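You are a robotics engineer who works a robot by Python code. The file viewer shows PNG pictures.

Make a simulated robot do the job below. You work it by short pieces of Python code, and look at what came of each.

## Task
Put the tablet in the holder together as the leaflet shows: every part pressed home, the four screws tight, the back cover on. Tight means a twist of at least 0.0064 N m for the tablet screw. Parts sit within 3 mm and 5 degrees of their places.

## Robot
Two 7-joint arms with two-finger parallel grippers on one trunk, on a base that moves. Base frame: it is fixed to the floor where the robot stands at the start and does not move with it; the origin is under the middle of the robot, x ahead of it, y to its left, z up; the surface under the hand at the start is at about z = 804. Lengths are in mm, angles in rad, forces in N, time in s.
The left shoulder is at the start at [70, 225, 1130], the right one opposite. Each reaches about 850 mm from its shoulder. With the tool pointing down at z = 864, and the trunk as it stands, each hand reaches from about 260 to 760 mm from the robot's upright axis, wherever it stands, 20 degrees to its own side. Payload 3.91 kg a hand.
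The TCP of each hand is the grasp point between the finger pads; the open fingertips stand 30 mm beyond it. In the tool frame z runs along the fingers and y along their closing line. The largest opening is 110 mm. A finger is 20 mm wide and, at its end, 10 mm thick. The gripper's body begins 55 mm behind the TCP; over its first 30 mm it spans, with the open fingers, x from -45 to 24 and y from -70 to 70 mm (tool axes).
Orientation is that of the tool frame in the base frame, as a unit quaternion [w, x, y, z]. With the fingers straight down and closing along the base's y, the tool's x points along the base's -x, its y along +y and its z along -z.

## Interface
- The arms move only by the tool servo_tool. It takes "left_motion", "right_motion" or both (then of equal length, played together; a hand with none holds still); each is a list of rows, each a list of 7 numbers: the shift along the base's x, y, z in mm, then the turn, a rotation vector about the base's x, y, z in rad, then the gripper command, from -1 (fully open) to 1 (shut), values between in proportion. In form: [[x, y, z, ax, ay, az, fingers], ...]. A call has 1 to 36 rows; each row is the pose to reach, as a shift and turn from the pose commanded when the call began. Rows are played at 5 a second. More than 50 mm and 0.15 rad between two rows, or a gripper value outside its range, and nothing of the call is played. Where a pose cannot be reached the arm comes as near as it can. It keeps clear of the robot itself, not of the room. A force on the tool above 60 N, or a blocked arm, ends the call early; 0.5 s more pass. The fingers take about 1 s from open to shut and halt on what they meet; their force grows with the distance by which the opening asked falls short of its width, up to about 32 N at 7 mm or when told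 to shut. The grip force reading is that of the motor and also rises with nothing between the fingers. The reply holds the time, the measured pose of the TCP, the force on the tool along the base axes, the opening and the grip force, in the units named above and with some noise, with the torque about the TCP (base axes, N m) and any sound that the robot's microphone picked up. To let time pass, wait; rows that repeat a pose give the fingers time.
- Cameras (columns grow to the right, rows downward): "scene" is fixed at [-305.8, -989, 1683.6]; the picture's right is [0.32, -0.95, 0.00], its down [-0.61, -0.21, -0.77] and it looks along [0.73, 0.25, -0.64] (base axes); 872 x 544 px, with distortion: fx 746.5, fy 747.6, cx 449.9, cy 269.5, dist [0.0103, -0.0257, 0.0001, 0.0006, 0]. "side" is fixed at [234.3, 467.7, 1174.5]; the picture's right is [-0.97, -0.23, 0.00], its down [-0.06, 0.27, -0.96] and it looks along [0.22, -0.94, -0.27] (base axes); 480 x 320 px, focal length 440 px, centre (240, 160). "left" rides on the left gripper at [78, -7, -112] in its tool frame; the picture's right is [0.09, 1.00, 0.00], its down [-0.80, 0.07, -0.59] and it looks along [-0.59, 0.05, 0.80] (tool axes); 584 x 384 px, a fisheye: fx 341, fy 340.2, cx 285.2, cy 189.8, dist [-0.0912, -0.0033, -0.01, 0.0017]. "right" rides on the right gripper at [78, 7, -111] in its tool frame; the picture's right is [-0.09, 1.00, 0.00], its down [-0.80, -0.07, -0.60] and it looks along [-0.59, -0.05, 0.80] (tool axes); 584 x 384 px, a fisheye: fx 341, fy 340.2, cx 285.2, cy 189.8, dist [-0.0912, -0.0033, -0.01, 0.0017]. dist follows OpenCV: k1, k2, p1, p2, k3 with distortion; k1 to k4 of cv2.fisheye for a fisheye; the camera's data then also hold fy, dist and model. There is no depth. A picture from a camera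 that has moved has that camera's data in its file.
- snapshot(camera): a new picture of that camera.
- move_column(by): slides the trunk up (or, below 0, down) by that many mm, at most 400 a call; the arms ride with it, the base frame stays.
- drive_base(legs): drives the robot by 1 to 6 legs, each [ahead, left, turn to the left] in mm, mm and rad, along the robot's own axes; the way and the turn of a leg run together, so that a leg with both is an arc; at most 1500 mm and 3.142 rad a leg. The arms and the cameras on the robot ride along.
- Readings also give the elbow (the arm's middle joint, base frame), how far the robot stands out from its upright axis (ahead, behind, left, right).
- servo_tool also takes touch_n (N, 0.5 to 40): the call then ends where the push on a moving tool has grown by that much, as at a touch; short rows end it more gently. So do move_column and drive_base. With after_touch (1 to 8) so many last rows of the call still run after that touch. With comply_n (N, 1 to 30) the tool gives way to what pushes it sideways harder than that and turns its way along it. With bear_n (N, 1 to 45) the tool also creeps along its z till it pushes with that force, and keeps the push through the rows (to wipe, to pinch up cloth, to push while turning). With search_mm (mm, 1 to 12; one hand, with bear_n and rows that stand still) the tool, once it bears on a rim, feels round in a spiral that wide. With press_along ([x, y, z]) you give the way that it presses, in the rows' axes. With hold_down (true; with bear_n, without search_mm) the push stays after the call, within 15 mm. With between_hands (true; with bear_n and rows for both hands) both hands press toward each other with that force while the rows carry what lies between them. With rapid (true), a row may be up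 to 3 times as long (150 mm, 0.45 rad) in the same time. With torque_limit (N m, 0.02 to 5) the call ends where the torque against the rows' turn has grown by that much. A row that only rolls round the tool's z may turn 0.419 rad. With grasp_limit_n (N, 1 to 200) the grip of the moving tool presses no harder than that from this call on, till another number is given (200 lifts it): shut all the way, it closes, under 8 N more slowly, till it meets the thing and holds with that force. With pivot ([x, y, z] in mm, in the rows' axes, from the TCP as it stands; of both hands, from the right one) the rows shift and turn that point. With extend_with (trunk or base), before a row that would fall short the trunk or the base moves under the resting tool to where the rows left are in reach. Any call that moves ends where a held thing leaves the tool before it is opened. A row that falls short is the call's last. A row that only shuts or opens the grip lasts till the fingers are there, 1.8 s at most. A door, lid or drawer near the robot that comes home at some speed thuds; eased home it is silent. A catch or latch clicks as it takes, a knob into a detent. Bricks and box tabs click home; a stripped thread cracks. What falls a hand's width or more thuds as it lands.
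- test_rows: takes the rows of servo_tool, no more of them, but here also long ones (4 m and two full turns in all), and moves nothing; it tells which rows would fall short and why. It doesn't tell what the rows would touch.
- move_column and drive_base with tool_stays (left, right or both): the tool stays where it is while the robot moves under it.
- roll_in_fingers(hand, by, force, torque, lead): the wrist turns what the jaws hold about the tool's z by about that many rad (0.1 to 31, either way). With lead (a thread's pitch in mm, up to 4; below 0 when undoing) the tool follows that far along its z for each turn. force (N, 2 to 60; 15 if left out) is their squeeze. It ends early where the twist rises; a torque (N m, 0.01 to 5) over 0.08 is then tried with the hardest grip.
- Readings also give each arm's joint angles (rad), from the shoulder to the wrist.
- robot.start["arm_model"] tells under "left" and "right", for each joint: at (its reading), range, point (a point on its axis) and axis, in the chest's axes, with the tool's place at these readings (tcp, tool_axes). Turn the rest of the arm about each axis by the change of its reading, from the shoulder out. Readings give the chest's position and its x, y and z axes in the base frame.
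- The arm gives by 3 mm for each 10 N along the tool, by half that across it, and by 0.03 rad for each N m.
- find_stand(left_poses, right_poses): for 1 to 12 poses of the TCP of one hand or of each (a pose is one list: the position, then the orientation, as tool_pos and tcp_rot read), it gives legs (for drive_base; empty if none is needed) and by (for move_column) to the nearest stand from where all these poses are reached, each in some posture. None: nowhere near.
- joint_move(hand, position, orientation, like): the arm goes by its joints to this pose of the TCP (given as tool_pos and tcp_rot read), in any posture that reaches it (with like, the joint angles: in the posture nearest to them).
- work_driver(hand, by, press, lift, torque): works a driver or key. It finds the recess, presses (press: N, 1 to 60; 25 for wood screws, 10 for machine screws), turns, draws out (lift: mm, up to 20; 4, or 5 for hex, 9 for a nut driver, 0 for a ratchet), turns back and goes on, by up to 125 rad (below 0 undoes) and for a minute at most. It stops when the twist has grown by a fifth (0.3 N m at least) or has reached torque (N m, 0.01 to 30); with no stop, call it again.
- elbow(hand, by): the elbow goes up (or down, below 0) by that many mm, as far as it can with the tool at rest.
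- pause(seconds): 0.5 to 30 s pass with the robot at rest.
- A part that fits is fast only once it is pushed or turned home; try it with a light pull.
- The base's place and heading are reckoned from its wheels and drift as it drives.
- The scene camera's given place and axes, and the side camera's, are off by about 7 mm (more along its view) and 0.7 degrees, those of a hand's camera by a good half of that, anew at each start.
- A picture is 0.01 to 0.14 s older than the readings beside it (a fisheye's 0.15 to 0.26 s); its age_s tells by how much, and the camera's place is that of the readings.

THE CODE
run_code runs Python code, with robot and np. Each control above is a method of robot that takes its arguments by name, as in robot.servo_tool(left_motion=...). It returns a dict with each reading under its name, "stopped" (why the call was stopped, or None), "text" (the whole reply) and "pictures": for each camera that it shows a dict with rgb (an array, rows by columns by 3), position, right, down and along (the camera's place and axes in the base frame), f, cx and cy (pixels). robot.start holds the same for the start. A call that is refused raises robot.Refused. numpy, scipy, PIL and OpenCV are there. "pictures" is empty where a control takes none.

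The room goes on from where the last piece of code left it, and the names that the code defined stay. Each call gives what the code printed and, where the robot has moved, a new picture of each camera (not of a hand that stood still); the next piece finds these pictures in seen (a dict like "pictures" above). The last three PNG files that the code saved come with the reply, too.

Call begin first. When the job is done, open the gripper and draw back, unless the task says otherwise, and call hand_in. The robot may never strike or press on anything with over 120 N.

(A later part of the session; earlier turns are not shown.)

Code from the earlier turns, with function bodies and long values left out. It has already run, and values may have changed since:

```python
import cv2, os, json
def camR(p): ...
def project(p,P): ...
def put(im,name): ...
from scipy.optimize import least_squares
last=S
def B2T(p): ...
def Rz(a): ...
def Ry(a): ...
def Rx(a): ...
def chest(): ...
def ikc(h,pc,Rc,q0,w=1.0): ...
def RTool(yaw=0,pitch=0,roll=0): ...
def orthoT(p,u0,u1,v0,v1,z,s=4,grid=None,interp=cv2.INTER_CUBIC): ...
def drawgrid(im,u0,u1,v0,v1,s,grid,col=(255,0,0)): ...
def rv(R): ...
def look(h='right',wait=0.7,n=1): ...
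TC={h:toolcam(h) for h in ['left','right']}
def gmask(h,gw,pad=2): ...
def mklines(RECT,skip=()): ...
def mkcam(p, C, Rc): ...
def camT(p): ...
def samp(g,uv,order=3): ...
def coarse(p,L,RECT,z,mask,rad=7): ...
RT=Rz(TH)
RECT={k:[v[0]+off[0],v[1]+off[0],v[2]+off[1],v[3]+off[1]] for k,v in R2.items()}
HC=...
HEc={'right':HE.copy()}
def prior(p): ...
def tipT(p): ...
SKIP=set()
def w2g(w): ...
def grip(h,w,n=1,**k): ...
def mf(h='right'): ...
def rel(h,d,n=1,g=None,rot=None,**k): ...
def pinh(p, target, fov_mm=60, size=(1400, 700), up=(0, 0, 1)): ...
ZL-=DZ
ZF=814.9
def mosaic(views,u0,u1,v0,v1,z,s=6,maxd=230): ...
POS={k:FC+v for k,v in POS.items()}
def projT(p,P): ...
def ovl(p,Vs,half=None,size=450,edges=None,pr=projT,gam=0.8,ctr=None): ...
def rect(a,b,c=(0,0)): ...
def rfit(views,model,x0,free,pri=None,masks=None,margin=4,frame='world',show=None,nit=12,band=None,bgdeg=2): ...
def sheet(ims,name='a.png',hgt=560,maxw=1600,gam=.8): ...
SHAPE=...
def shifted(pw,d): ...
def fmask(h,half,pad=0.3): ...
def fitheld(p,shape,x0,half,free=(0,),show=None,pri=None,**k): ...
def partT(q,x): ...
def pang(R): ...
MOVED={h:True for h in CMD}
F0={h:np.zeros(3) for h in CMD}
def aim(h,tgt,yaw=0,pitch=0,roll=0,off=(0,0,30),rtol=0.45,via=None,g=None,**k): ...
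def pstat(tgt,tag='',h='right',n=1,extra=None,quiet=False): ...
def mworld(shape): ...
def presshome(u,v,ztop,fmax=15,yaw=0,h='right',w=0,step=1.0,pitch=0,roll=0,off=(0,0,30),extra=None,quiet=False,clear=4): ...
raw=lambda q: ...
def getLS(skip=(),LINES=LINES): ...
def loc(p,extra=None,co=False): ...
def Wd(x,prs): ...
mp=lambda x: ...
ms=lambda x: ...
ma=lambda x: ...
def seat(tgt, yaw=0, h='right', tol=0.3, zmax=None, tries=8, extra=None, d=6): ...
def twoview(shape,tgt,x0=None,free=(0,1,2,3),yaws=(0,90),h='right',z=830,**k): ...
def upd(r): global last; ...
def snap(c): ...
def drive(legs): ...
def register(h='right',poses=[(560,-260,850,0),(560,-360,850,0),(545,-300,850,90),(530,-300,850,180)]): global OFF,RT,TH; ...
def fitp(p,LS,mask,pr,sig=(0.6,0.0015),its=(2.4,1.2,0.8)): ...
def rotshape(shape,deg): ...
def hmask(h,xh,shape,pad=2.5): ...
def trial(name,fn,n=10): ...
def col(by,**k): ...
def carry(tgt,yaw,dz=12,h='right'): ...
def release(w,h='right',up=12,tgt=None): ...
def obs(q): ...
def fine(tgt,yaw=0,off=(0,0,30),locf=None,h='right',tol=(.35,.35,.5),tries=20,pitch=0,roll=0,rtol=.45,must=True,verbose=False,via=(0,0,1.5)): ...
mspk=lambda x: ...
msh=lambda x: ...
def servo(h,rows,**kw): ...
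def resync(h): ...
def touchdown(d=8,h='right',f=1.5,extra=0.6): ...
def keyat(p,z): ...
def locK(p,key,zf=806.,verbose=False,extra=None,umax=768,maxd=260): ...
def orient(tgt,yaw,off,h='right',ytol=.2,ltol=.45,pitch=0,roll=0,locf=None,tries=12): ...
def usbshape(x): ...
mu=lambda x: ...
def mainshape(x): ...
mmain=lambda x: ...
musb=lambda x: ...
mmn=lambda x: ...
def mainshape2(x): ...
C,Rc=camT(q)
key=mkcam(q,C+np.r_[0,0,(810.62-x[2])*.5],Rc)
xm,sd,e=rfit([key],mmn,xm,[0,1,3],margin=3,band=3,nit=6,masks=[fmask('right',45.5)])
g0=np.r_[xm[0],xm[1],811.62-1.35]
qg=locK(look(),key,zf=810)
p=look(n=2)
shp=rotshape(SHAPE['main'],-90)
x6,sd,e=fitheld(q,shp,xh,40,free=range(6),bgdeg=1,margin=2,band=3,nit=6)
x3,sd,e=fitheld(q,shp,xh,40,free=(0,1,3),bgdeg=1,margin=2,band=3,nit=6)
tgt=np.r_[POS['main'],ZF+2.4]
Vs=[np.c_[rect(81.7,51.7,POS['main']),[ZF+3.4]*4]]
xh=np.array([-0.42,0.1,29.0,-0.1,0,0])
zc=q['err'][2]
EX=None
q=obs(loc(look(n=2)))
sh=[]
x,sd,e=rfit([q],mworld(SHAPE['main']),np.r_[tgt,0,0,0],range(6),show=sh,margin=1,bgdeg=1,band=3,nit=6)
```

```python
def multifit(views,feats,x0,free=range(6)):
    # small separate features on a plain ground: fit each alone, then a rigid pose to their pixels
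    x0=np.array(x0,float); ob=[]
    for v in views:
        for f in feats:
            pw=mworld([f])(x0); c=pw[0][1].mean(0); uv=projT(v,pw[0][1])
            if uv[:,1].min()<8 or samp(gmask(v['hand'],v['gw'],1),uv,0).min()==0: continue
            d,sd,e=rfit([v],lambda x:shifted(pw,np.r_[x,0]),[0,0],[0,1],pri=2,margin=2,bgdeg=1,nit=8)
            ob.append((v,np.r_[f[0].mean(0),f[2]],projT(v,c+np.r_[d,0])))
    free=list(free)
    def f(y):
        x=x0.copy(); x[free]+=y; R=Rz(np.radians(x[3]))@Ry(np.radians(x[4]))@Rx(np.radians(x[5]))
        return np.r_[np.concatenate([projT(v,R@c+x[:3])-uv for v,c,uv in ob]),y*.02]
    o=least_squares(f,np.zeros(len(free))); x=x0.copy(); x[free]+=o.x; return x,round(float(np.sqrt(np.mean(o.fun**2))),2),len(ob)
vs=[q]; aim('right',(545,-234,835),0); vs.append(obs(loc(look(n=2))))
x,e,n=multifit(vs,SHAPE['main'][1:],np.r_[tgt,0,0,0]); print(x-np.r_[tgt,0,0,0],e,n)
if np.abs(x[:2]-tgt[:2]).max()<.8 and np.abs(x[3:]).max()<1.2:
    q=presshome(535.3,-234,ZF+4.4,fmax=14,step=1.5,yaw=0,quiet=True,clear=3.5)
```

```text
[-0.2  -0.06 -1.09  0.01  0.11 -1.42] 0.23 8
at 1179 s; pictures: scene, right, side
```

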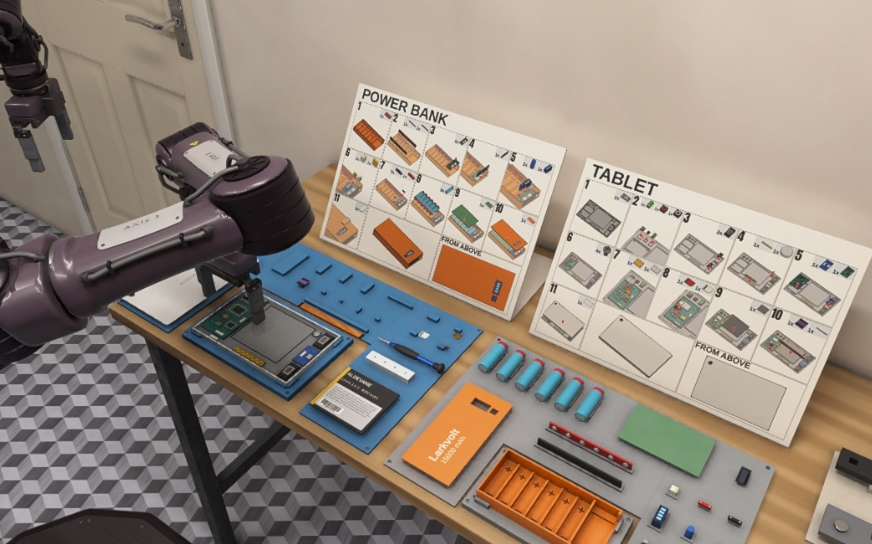

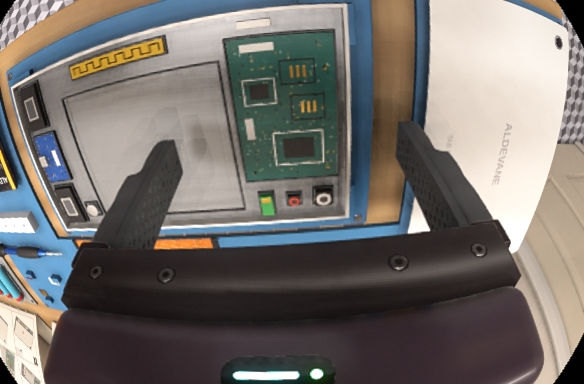

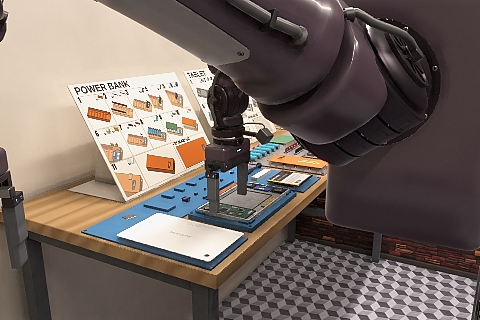

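```python
q=presshome(535.3,-234,ZF+4.2,fmax=14,step=1.5,yaw=0,quiet=True,clear=3.5)
grip('right',110); VB=[]
for a in [(545,-234,832,0),(535,-225,832,90),(530,-234,832,180)]:
    aim('right',a[:3],a[3]); VB.append(obs(loc(look(n=3))))
put(drawgrid(mosaic(VB,480,585,-268,-200,ZF+3.5,s=11),480,585,-268,-200,11,10),'a.png')
aim('right',(560,-400,860),90); aim('right',(610,-505,835),0); vd=obs(loc(look(n=3))); print(vd['n'],vd['rms'])
put(orthoT(vd,570,665,-600,-440,815,9,10),'b.png')
```

```text
>> heard: snap
['heard: snap', "stopped in row 13 (right hand): the force on the tool changed by as much as was asked; the commanded pose now lies on the row's line, as far along as the tool got"]
  touch at [-0.6   1.8  -0.41] F [0.6  0.55 1.53]
  end [-0.59  1.84 -0.54] [-1.35  0.38 13.22]
64 0.07802737343965191
at 1212 s; pictures: scene, right, side, a.png, b.png
```

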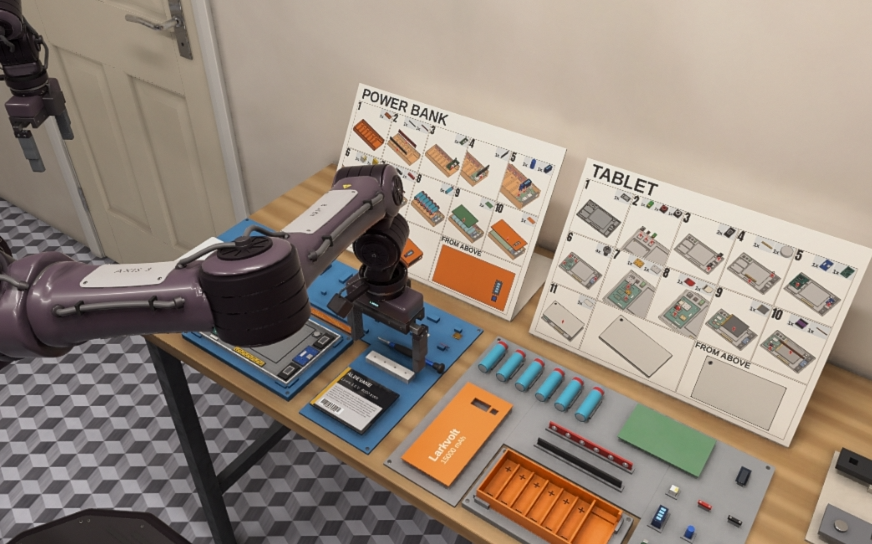

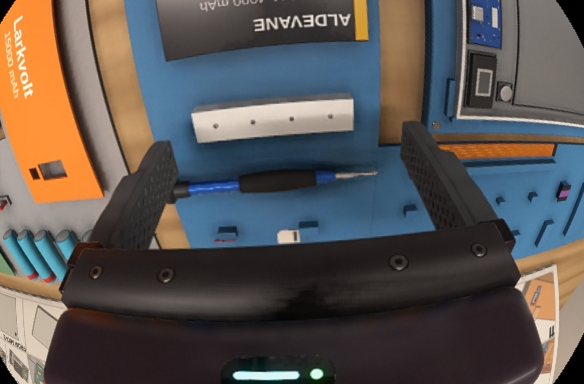

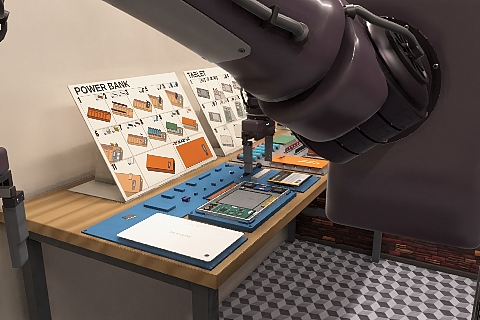

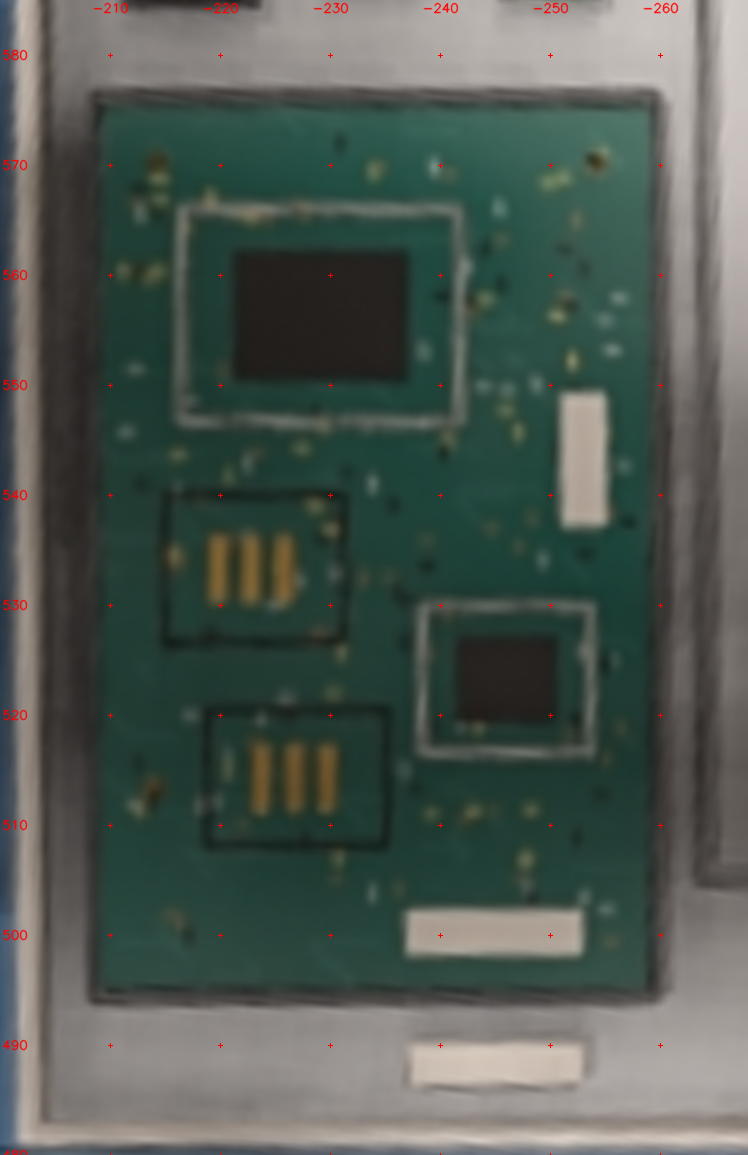

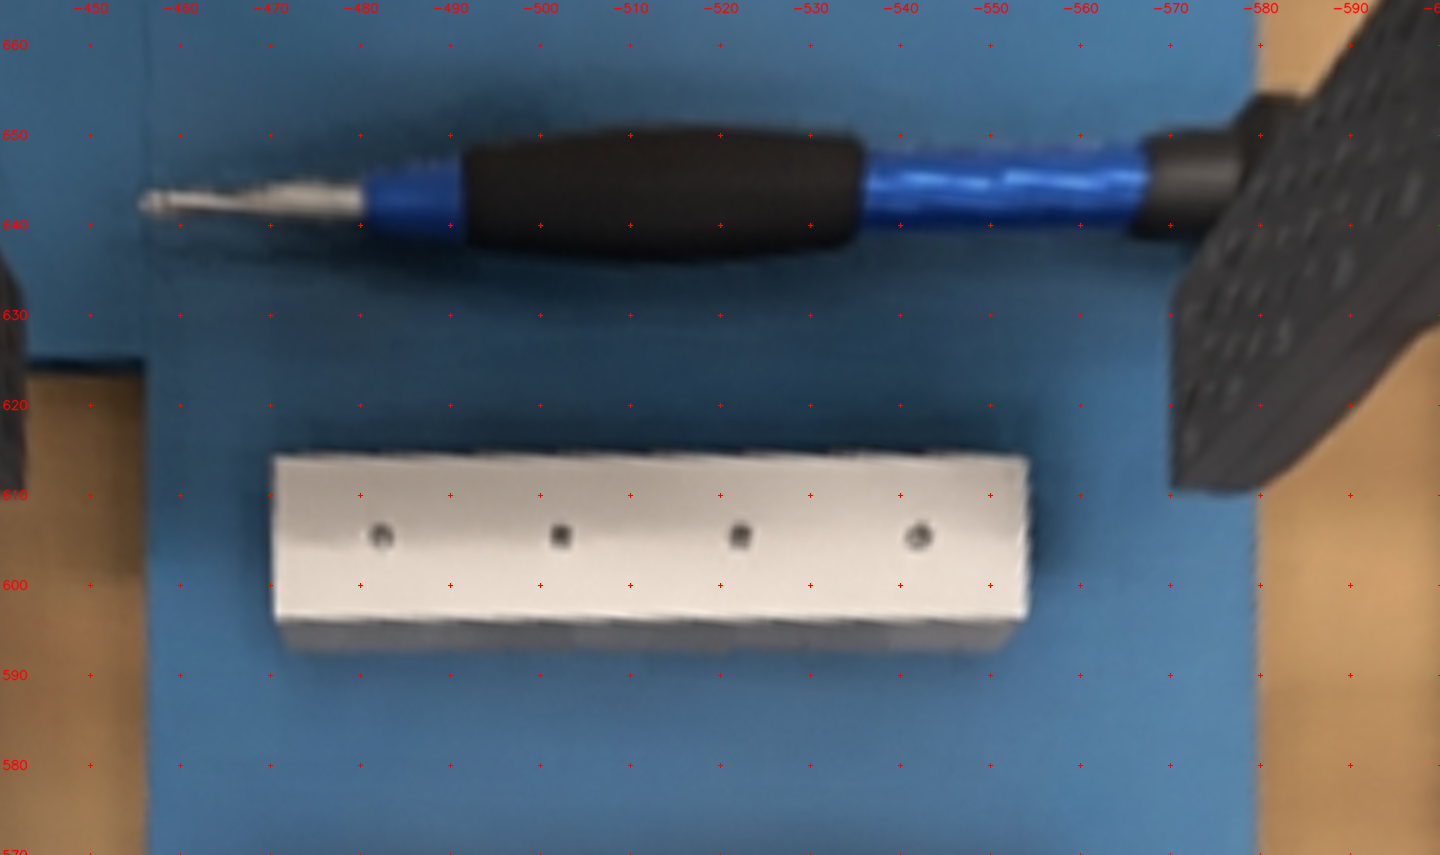

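```python
aim('right',(600,-540,920),60)
cp,cR=chest(); print(B2T(cp))
def ikT(h,p,R,cv,like,cu=135,cz=1135):
    q,e,m=ikc(h,np.array(p)-[cu,cv,cz],RT.T@R,np.array(like,float),w=3); return q,round(e,1),round(m,2)
lk=[2,0.4,-2,1.5,-1.2,.4,1.4]
for cv in [-260,-300,-330]:
    print('base v',cv)
    print(' L pick',ikT('left',(643,-495,835),RTool(-90),cv,lk))
    print(' L over',ikT('left',(600,cv+10,980),RTool(-90,45),cv,lk))
    print(' R over',ikT('right',(600,cv-50,990),RTool(90,45),cv,lk))
    print(' R b3',ikT('right',(513,-214,895),RTool(90),cv,lk))
    print(' R b1',ikT('right',(570,-214,895),RTool(90),cv,lk))
    print(' R scr',ikT('right',(605,-540,895),RTool(90),cv,lk))
```

```text
[ 132.06  -83.51 1129.77]
base v -260
 L pick (array([ 1.5 , -0.4 , -1.63,  0.74, -1.3 , -0.03,  1.13]), np.float64(51.8), np.float64(0.0))
 L over (array([ 1.65,  0.8 , -1.56,  1.89, -0.88,  0.39,  1.27]), np.float64(0.0), np.float64(0.58))
 R over (array([ 1.69,  0.92, -1.57,  1.92, -0.91,  0.48,  1.21]), np.float64(0.0), np.float64(0.56))
 R b3 (array([ 2.07,  0.05, -1.98,  1.84, -1.07,  0.39,  1.78]), np.float64(0.0), np.float64(0.4))
 R b1 (array([ 2.04,  0.02, -2.04,  1.63, -1.09,  0.44,  1.61]), np.float64(0.0), np.float64(0.38))
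 R scr (array([ 2.11,  0.89, -2.23,  1.82, -1.28,  0.27,  0.85]), np.float64(0.0), np.float64(0.19))
base v -300
 L pick (array([ 1.53, -0.4 , -1.69,  0.7 , -1.36,  0.05,  1.12]), np.float64(30.6), np.float64(0.0))
 L over (array([ 1.65,  0.8 , -1.56,  1.89, -0.88,  0.39,  1.27]), np.float64(0.0), np.float64(0.58))
 R over (array([ 1.69,  0.92, -1.57,  1.92, -0.91,  0.48,  1.21]), np.float64(0.0), np.float64(0.56))
 R b3 (array([ 2.05, -0.07, -1.96,  1.71, -1.08,  0.42,  1.8 ]), np.float64(0.0), np.float64(0.33))
 R b1 (array([ 2.02, -0.1 , -2.02,  1.51, -1.1 ,  0.48,  1.62]), np.float64(0.1), np.float64(0.3))
 R scr (array([ 2.1 ,  0.79, -2.21,  1.84, -1.24,  0.29,  0.97]), np.float64(0.0), np.float64(0.22))
base v -330
 L pick (array([ 1.56, -0.4 , -1.75,  0.68, -1.39,  0.13,  1.1 ]), np.float64(15.2), np.float64(0.0))
 L over (array([ 1.65,  0.8 , -1.56,  1.89, -0.88,  0.39,  1.27]), np.float64(0.0), np.float64(0.58))
 R over (array([ 1.69,  0.92, -1.57,  1.92, -0.91,  0.48,  1.21]), np.float64(0.0), np.float64(0.56))
 R b3 (array([ 2.04, -0.17, -1.95,  1.61, -1.09,  0.45,  1.8 ]), np.float64(0.1), np.float64(0.24))
 R b1 (array([ 2.  , -0.2 , -2.01,  1.4 , -1.11,  0.51,  1.62]), np.float64(0.1), np.float64(0.2))
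 R scr (array([ 2.09,  0.72, -2.2 ,  1.84, -1.21,  0.31,  1.06]), np.float64(0.0), np.float64(0.25))
at 1214 s; pictures: scene, right, side
```

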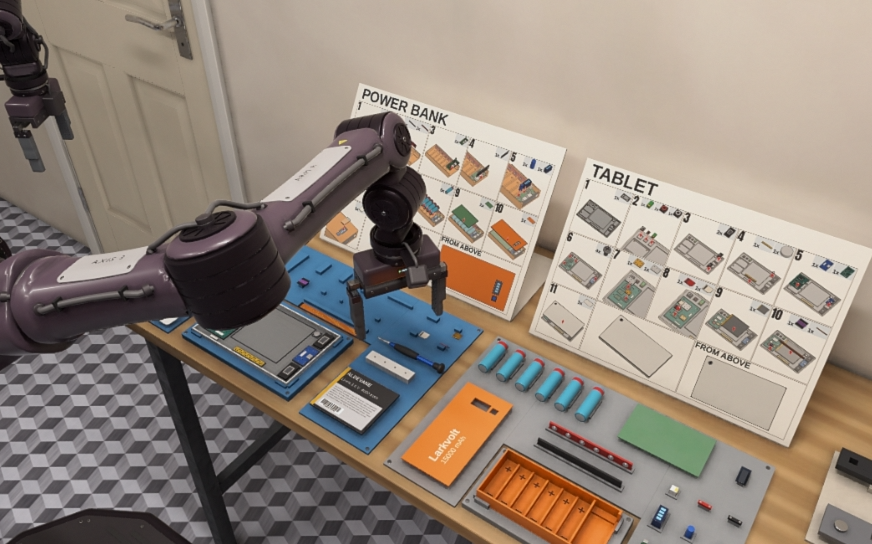

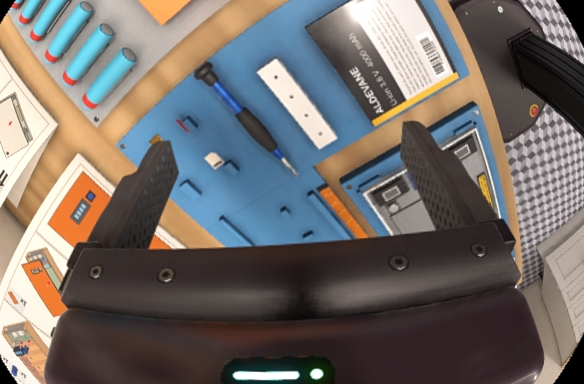

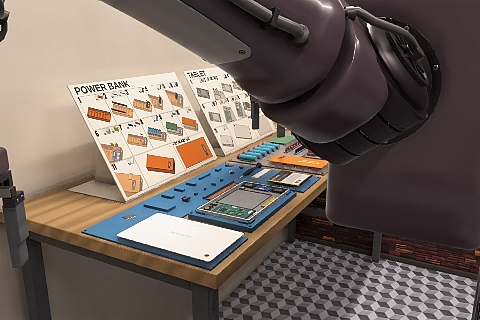

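```python
import time
sc=snap('scene'); sd_=snap('side'); pr_=look('right')
put(cv2.resize(sc['rgb'],None,fx=1.6,fy=1.6,interpolation=cv2.INTER_CUBIC),'a.png')
put(cv2.resize(sd_['rgb'],None,fx=2.5,fy=2.5,interpolation=cv2.INTER_CUBIC),'b.png')
put(cv2.resize(pr_['rgb'],None,fx=2.2,fy=2.2,interpolation=cv2.INTER_CUBIC),'c.png')
```

```text
at 1215 s; pictures: scene, side, a.png, b.png, c.png
```

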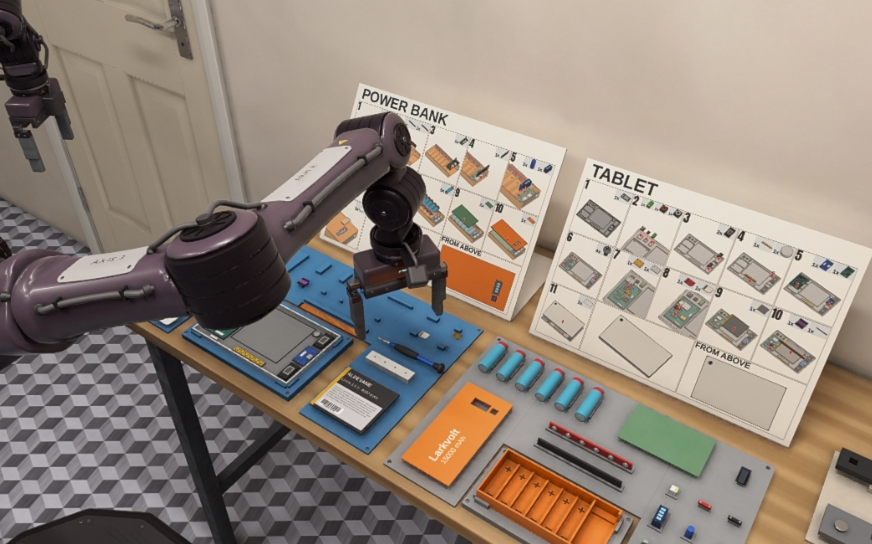

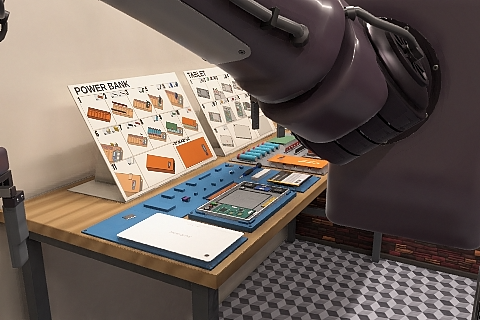

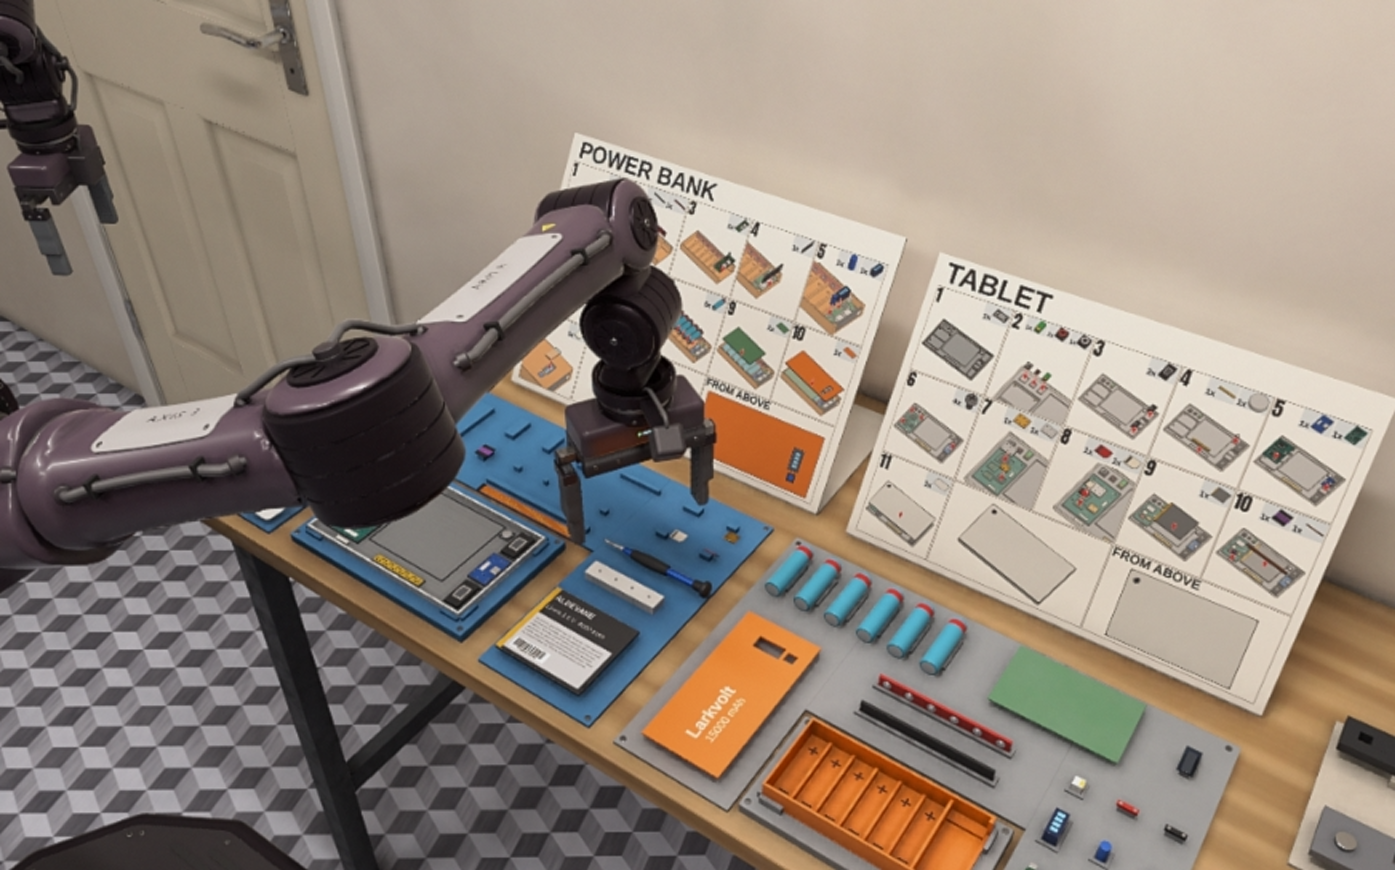

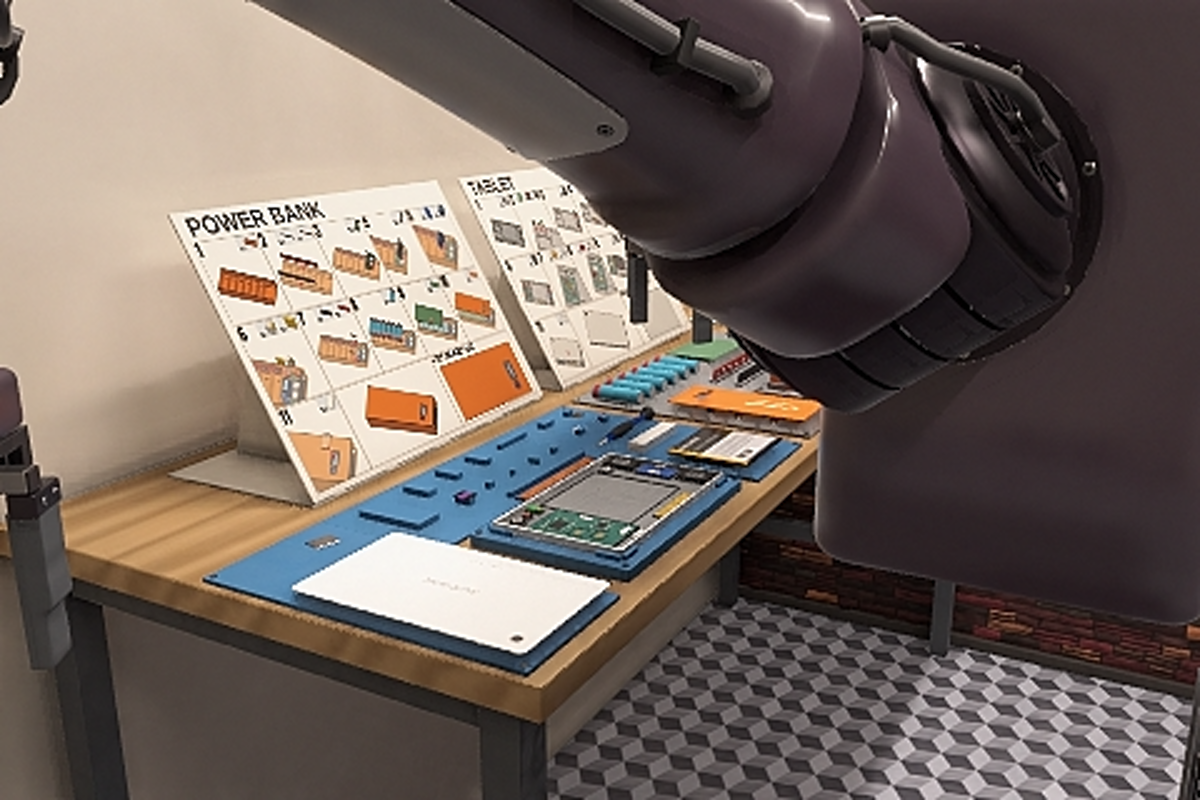

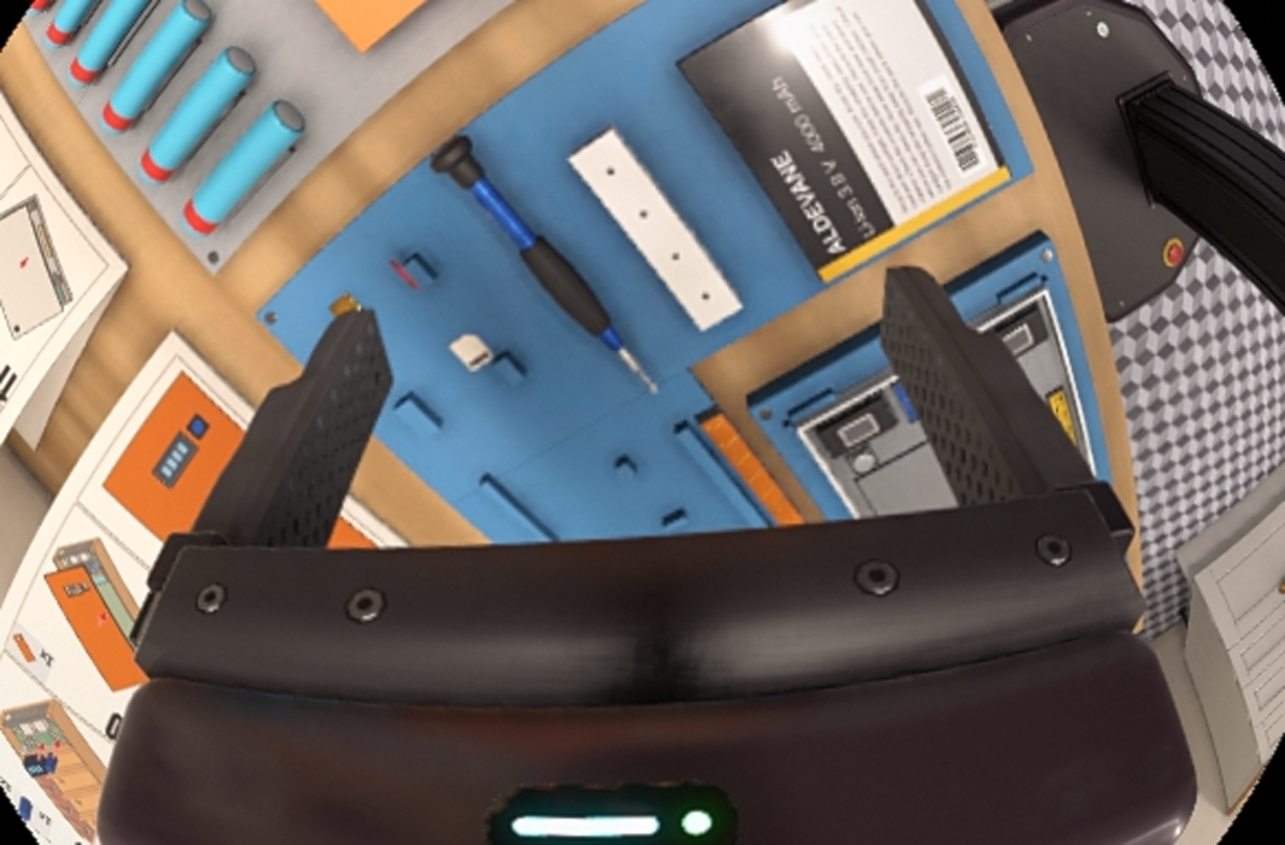

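```python
ql=last['left_joint angles']; qr=last['right_joint angles']
for cv in [-370,-400,-430]:
    print(cv)
    for z in [836,900]:
        print('  L pick',z,ikT('left',(643,-492,z),RTool(-90),cv,ql,cu=132,cz=1130))
    print('  L hand',ikT('left',(590,cv+10,980),RTool(-90,45),cv,ql,cu=132,cz=1130))
    print('  R hand',ikT('right',(590,cv-45,990),RTool(90,45),cv,qr,cu=132,cz=1130))
    print('  R reg',ikT('right',(545,-330,880),RTool(90,0),cv,qr,cu=132,cz=1130))
print(B2T(last['chest position']))
```

```text
-370
  L pick 836 (array([ 1.77, -0.37, -2.13,  0.9 , -1.17,  0.54,  1.32]), np.float64(0.2), np.float64(0.03))
  L pick 900 (array([ 1.96, -0.36, -2.17,  0.98, -1.13,  0.71,  1.39]), np.float64(0.2), np.float64(0.04))
  L hand (array([ 1.66,  0.82, -1.55,  1.92, -0.88,  0.39,  1.29]), np.float64(0.0), np.float64(0.58))
  R hand (array([ 1.69,  0.93, -1.56,  1.94, -0.91,  0.47,  1.24]), np.float64(0.0), np.float64(0.56))
  R reg (array([ 2.03,  0.05, -2.02,  1.72, -1.08,  0.39,  1.67]), np.float64(0.0), np.float64(0.39))
-400
  L pick 836 (array([ 1.79, -0.25, -2.1 ,  1.04, -1.16,  0.47,  1.33]), np.float64(0.1), np.float64(0.15))
  L pick 900 (array([ 1.97, -0.25, -2.13,  1.11, -1.14,  0.64,  1.38]), np.float64(0.1), np.float64(0.16))
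  L hand (array([ 1.66,  0.82, -1.55,  1.92, -0.88,  0.39,  1.29]), np.float64(0.0), np.float64(0.58))
  R hand (array([ 1.69,  0.93, -1.56,  1.94, -0.91,  0.47,  1.24]), np.float64(0.0), np.float64(0.56))
  R reg (array([ 2.01, -0.04, -2.01,  1.64, -1.09,  0.42,  1.68]), np.float64(0.0), np.float64(0.36))
-430
  L pick 836 (array([ 1.81, -0.14, -2.09,  1.16, -1.15,  0.43,  1.33]), np.float64(0.1), np.float64(0.26))
  L pick 900 (array([ 1.99, -0.14, -2.12,  1.22, -1.13,  0.59,  1.38]), np.float64(0.1), np.float64(0.26))
  L hand (array([ 1.66,  0.82, -1.55,  1.92, -0.88,  0.39,  1.29]), np.float64(0.0), np.float64(0.58))
  R hand (array([ 1.69,  0.93, -1.56,  1.94, -0.91,  0.47,  1.24]), np.float64(0.0), np.float64(0.56))
  R reg (array([ 2.  , -0.13, -1.99,  1.54, -1.1 ,  0.44,  1.69]), np.float64(0.1), np.float64(0.27))
[ 132.18  -83.58 1129.87]
at 1215 s; pictures: none, as the robot has not moved
```

```python
aim('right',(560,-460,930),90)
drive([[-3,-335,0]])
print(B2T(last['chest position']))
register(poses=[(560,-380,860,90),(545,-340,855,90),(530,-370,855,60),(530,-360,855,150)])
```

```text
None [11.5, -436.9, -0.26]
[ 130.47 -423.45 1130.07]
[ 0.47 -0.37  0.28] [-0.07  0.23 -0.18] 106 0.1
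[0.1  0.09 0.16] [-0.04  0.03 -0.13] 131 0.08
[-0.18  0.08 -0.11] [-0.02  0.02 -0.23] 101 0.06
[ 0.79 -0.83 -0.79] [ 0.15  0.32 -0.28] 143 0.06
TH -0.2664064271950219 OFF [1.91 1.13 0.15]
at 1233 s; pictures: scene, right, left, side
```

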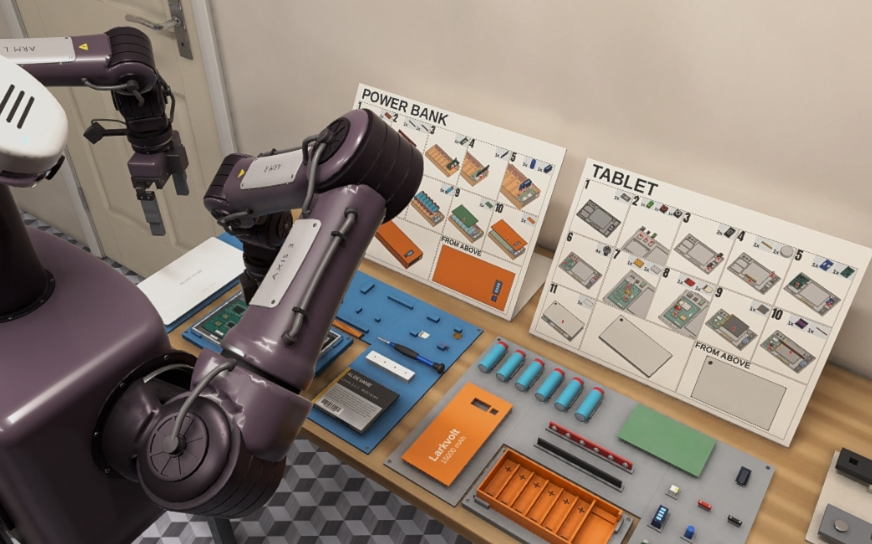

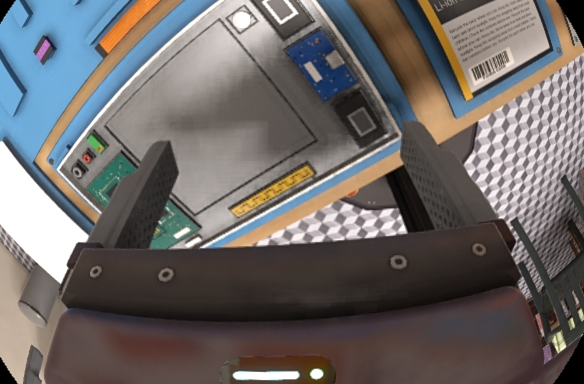

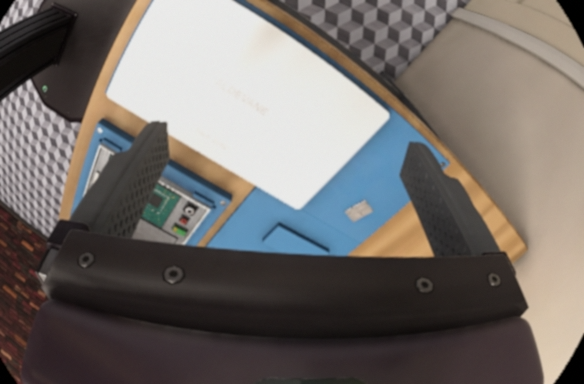

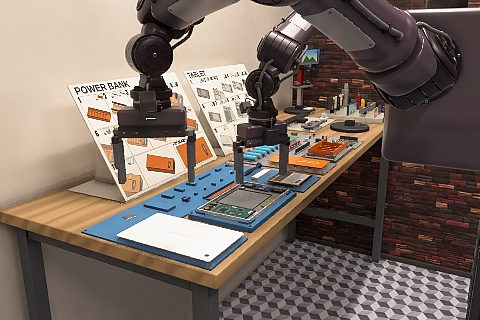

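```python
aim('right',(600,-490,880),60)
VD=[]
aim('right',(625,-500,845),60); VD.append(prior(look('right',n=3)))
aim('right',(640,-520,845),110); VD.append(prior(look('right',n=3)))
aim('right',(670,-490,850),20,30)
aim('right',(675,-487,832),20,45); p=prior(look('right',n=4)); VD.append(p)
print(camT(p)[0])
put(pinh(p,(605.5,-512,815),90,(1500,600)),'a.png')
sheet([orthoT(v,590,665,-600,-445,811,s=9,grid=10) for v in VD[:2]],'b.png',hgt=600)
put(pinh(p,(643.5,-520,811),150,(1500,400)),'c.png')
```

```text
[ 529.66 -534.8   875.22]
at 1245 s; pictures: scene, right, side, a.png, b.png, c.png
```

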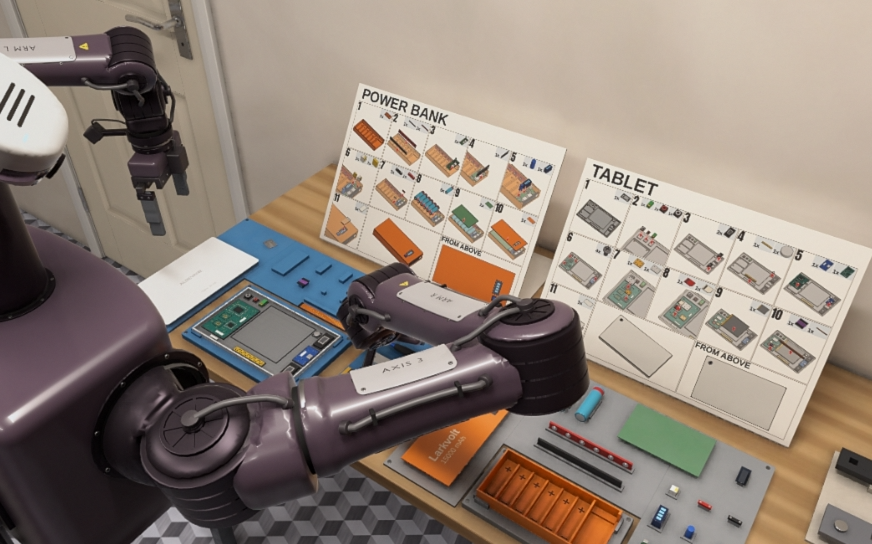

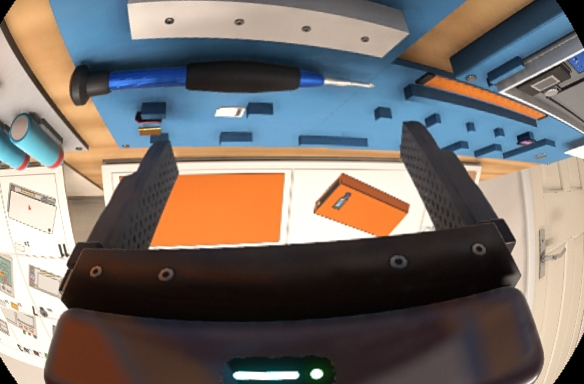

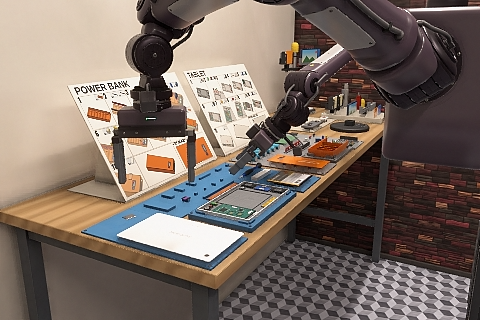

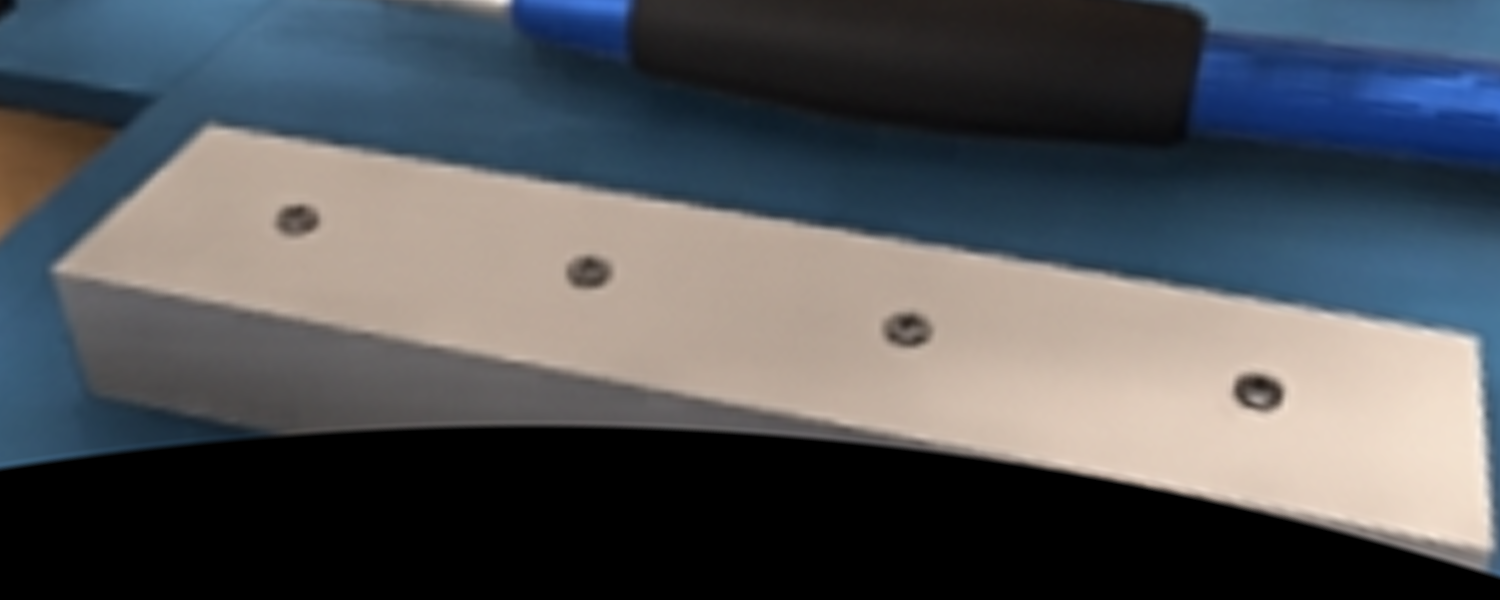

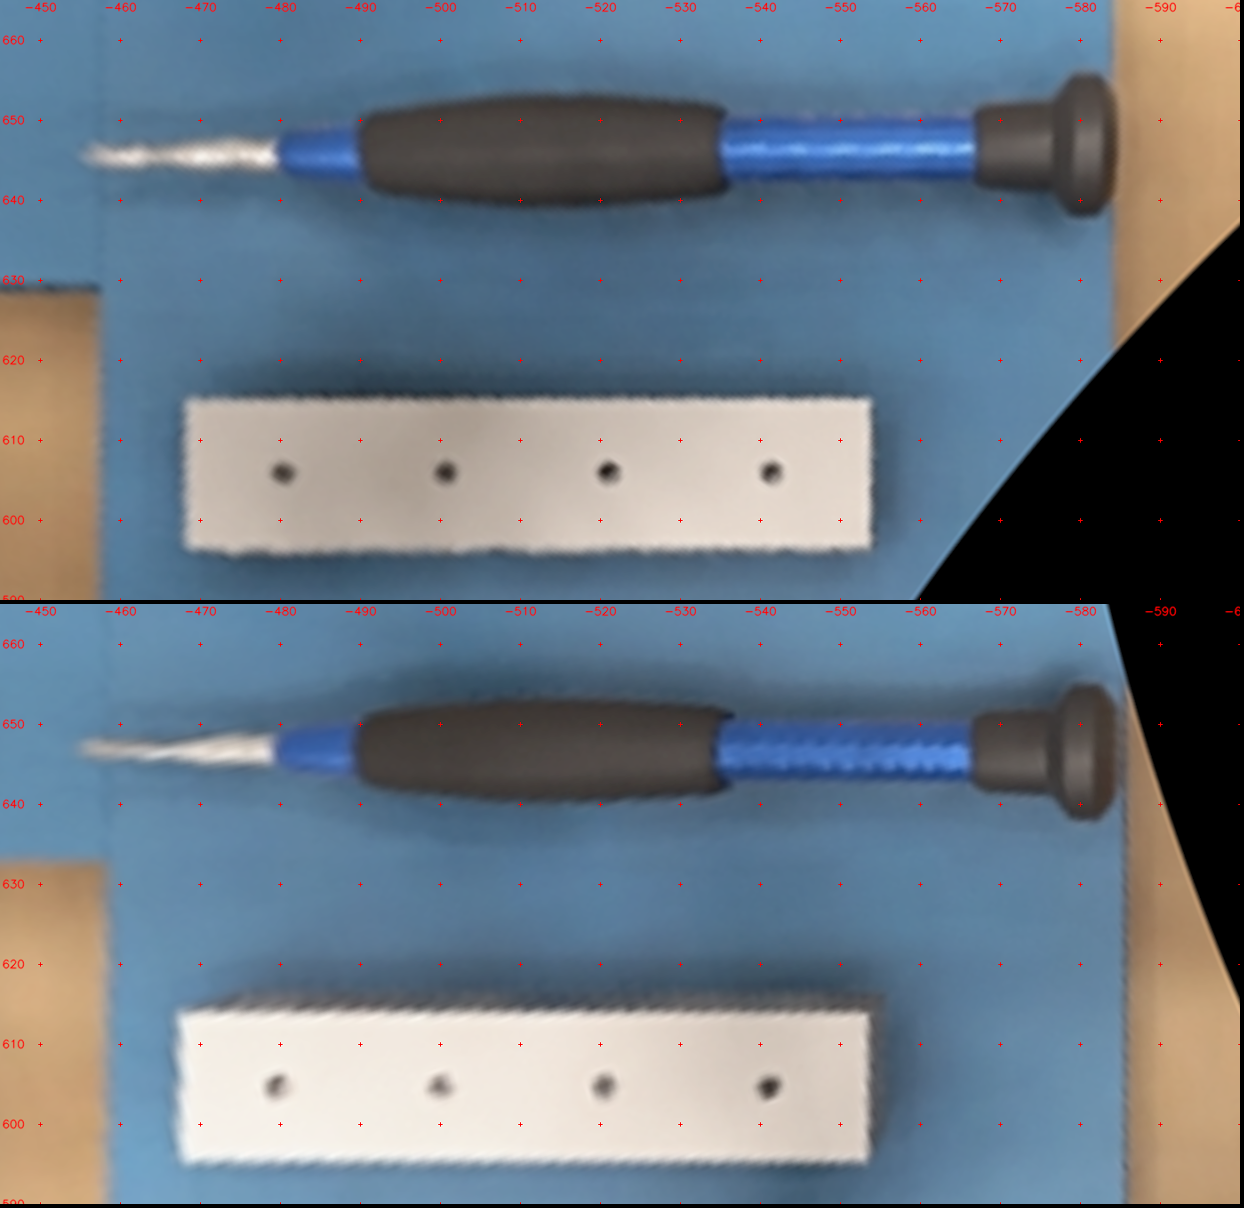

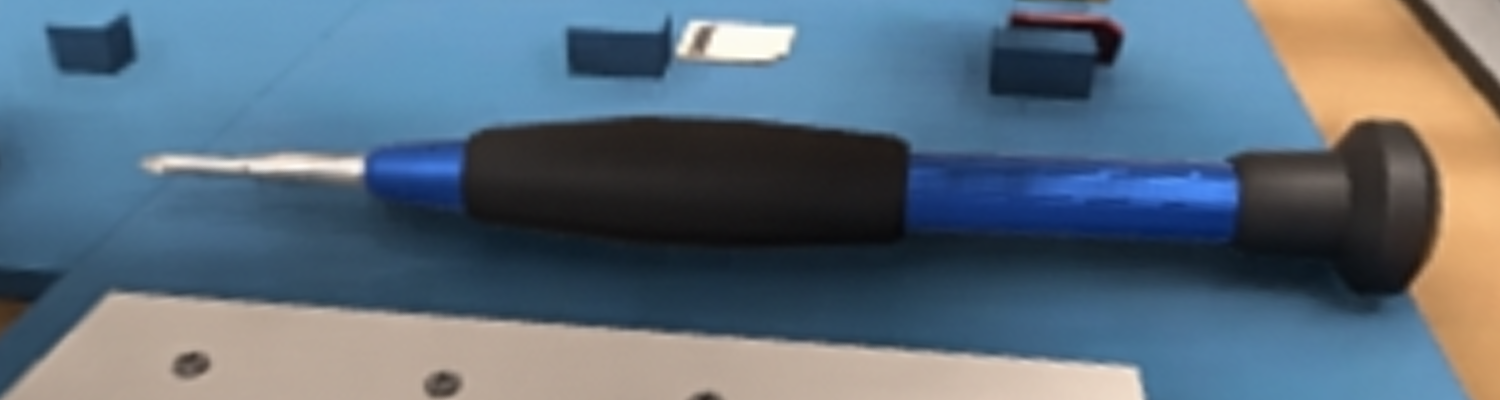

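```python
aim('right',(660,-520,880),30,20)
aim('right',(560,-720,950),90)
HC['left']=[TC['left']['position'].copy(),camR(TC['left'])]; HEc['left']=np.zeros(6)
print(F0, MOVED)
LC=[]
for a in [(560,-250,900,-90),(550,-280,860,-90),(540,-300,855,-45),(545,-300,855,-135),(520,-290,855,-180),(560,-270,855,-20),(540,-330,855,-90)]:
    try: aim('left',a[:3],a[3])
    except RuntimeError as e: print(a,e); continue
    p=look('left',n=2); q0=prior(p); m=gmask('left',p['gw']); C,Rc=camT(q0)
    d=coarse(q0,mklines(RECT,SKIP),RECT,ZL,m,rad=9)
    q=fitp(mkcam(q0,C-d,Rc),getLS(SKIP),m,(C-d,Rc),sig=(3,.01),its=(4,3,2,1.2,.8))
    Cq,Rq=camT(q); Rt=RT.T@p['Rt']; c=Rt.T@(Cq-B2T(p['tcp'])); Rr=Rq@Rt
    print(a,d,c,rv(Rr.T@HC['left'][1]),q['n'],round(q['rms'],2)); LC.append((p,q,c,Rr))
```

```text
{'left': array([0., 0., 0.]), 'right': array([0., 0., 0.])} {'left': 'col', 'right': True}
(560, -250, 900, -90) [-2.33 -0.33  0.  ] [  72.65   -8.71 -103.12] [-0.11  0.41 -0.22] 150 0.1
(550, -280, 860, -90) [-1.33  0.67  0.  ] [  73.9    -8.37 -104.11] [-0.24  0.41 -0.28] 127 0.09
(540, -300, 855, -45) [ 3.   -3.67  0.  ] [  83.52   -8.18 -112.29] [-0.38 -0.12 -0.16] 71 0.19
(545, -300, 855, -135) [-1.   -4.33  0.  ] [  82.75   -9.93 -115.76] [-0.06  0.23 -0.16] 45 0.05
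(520, -290, 855, -180) [-0.33 -4.67  0.  ] [  73.43   -8.14 -103.43] [-0.14 -0.06 -0.09] 103 0.16
(560, -270, 855, -20) [3. 1. 0.] [  75.02   -8.03 -103.4 ] [-0.14 -0.05 -0.14] 129 0.09
(540, -330, 855, -90) [ 3.67 -2.    0.  ] [  75.07   -9.23 -103.69] [-0.33 -0.04 -0.15] 106 0.09
at 1272 s; pictures: scene, right, left, side
```

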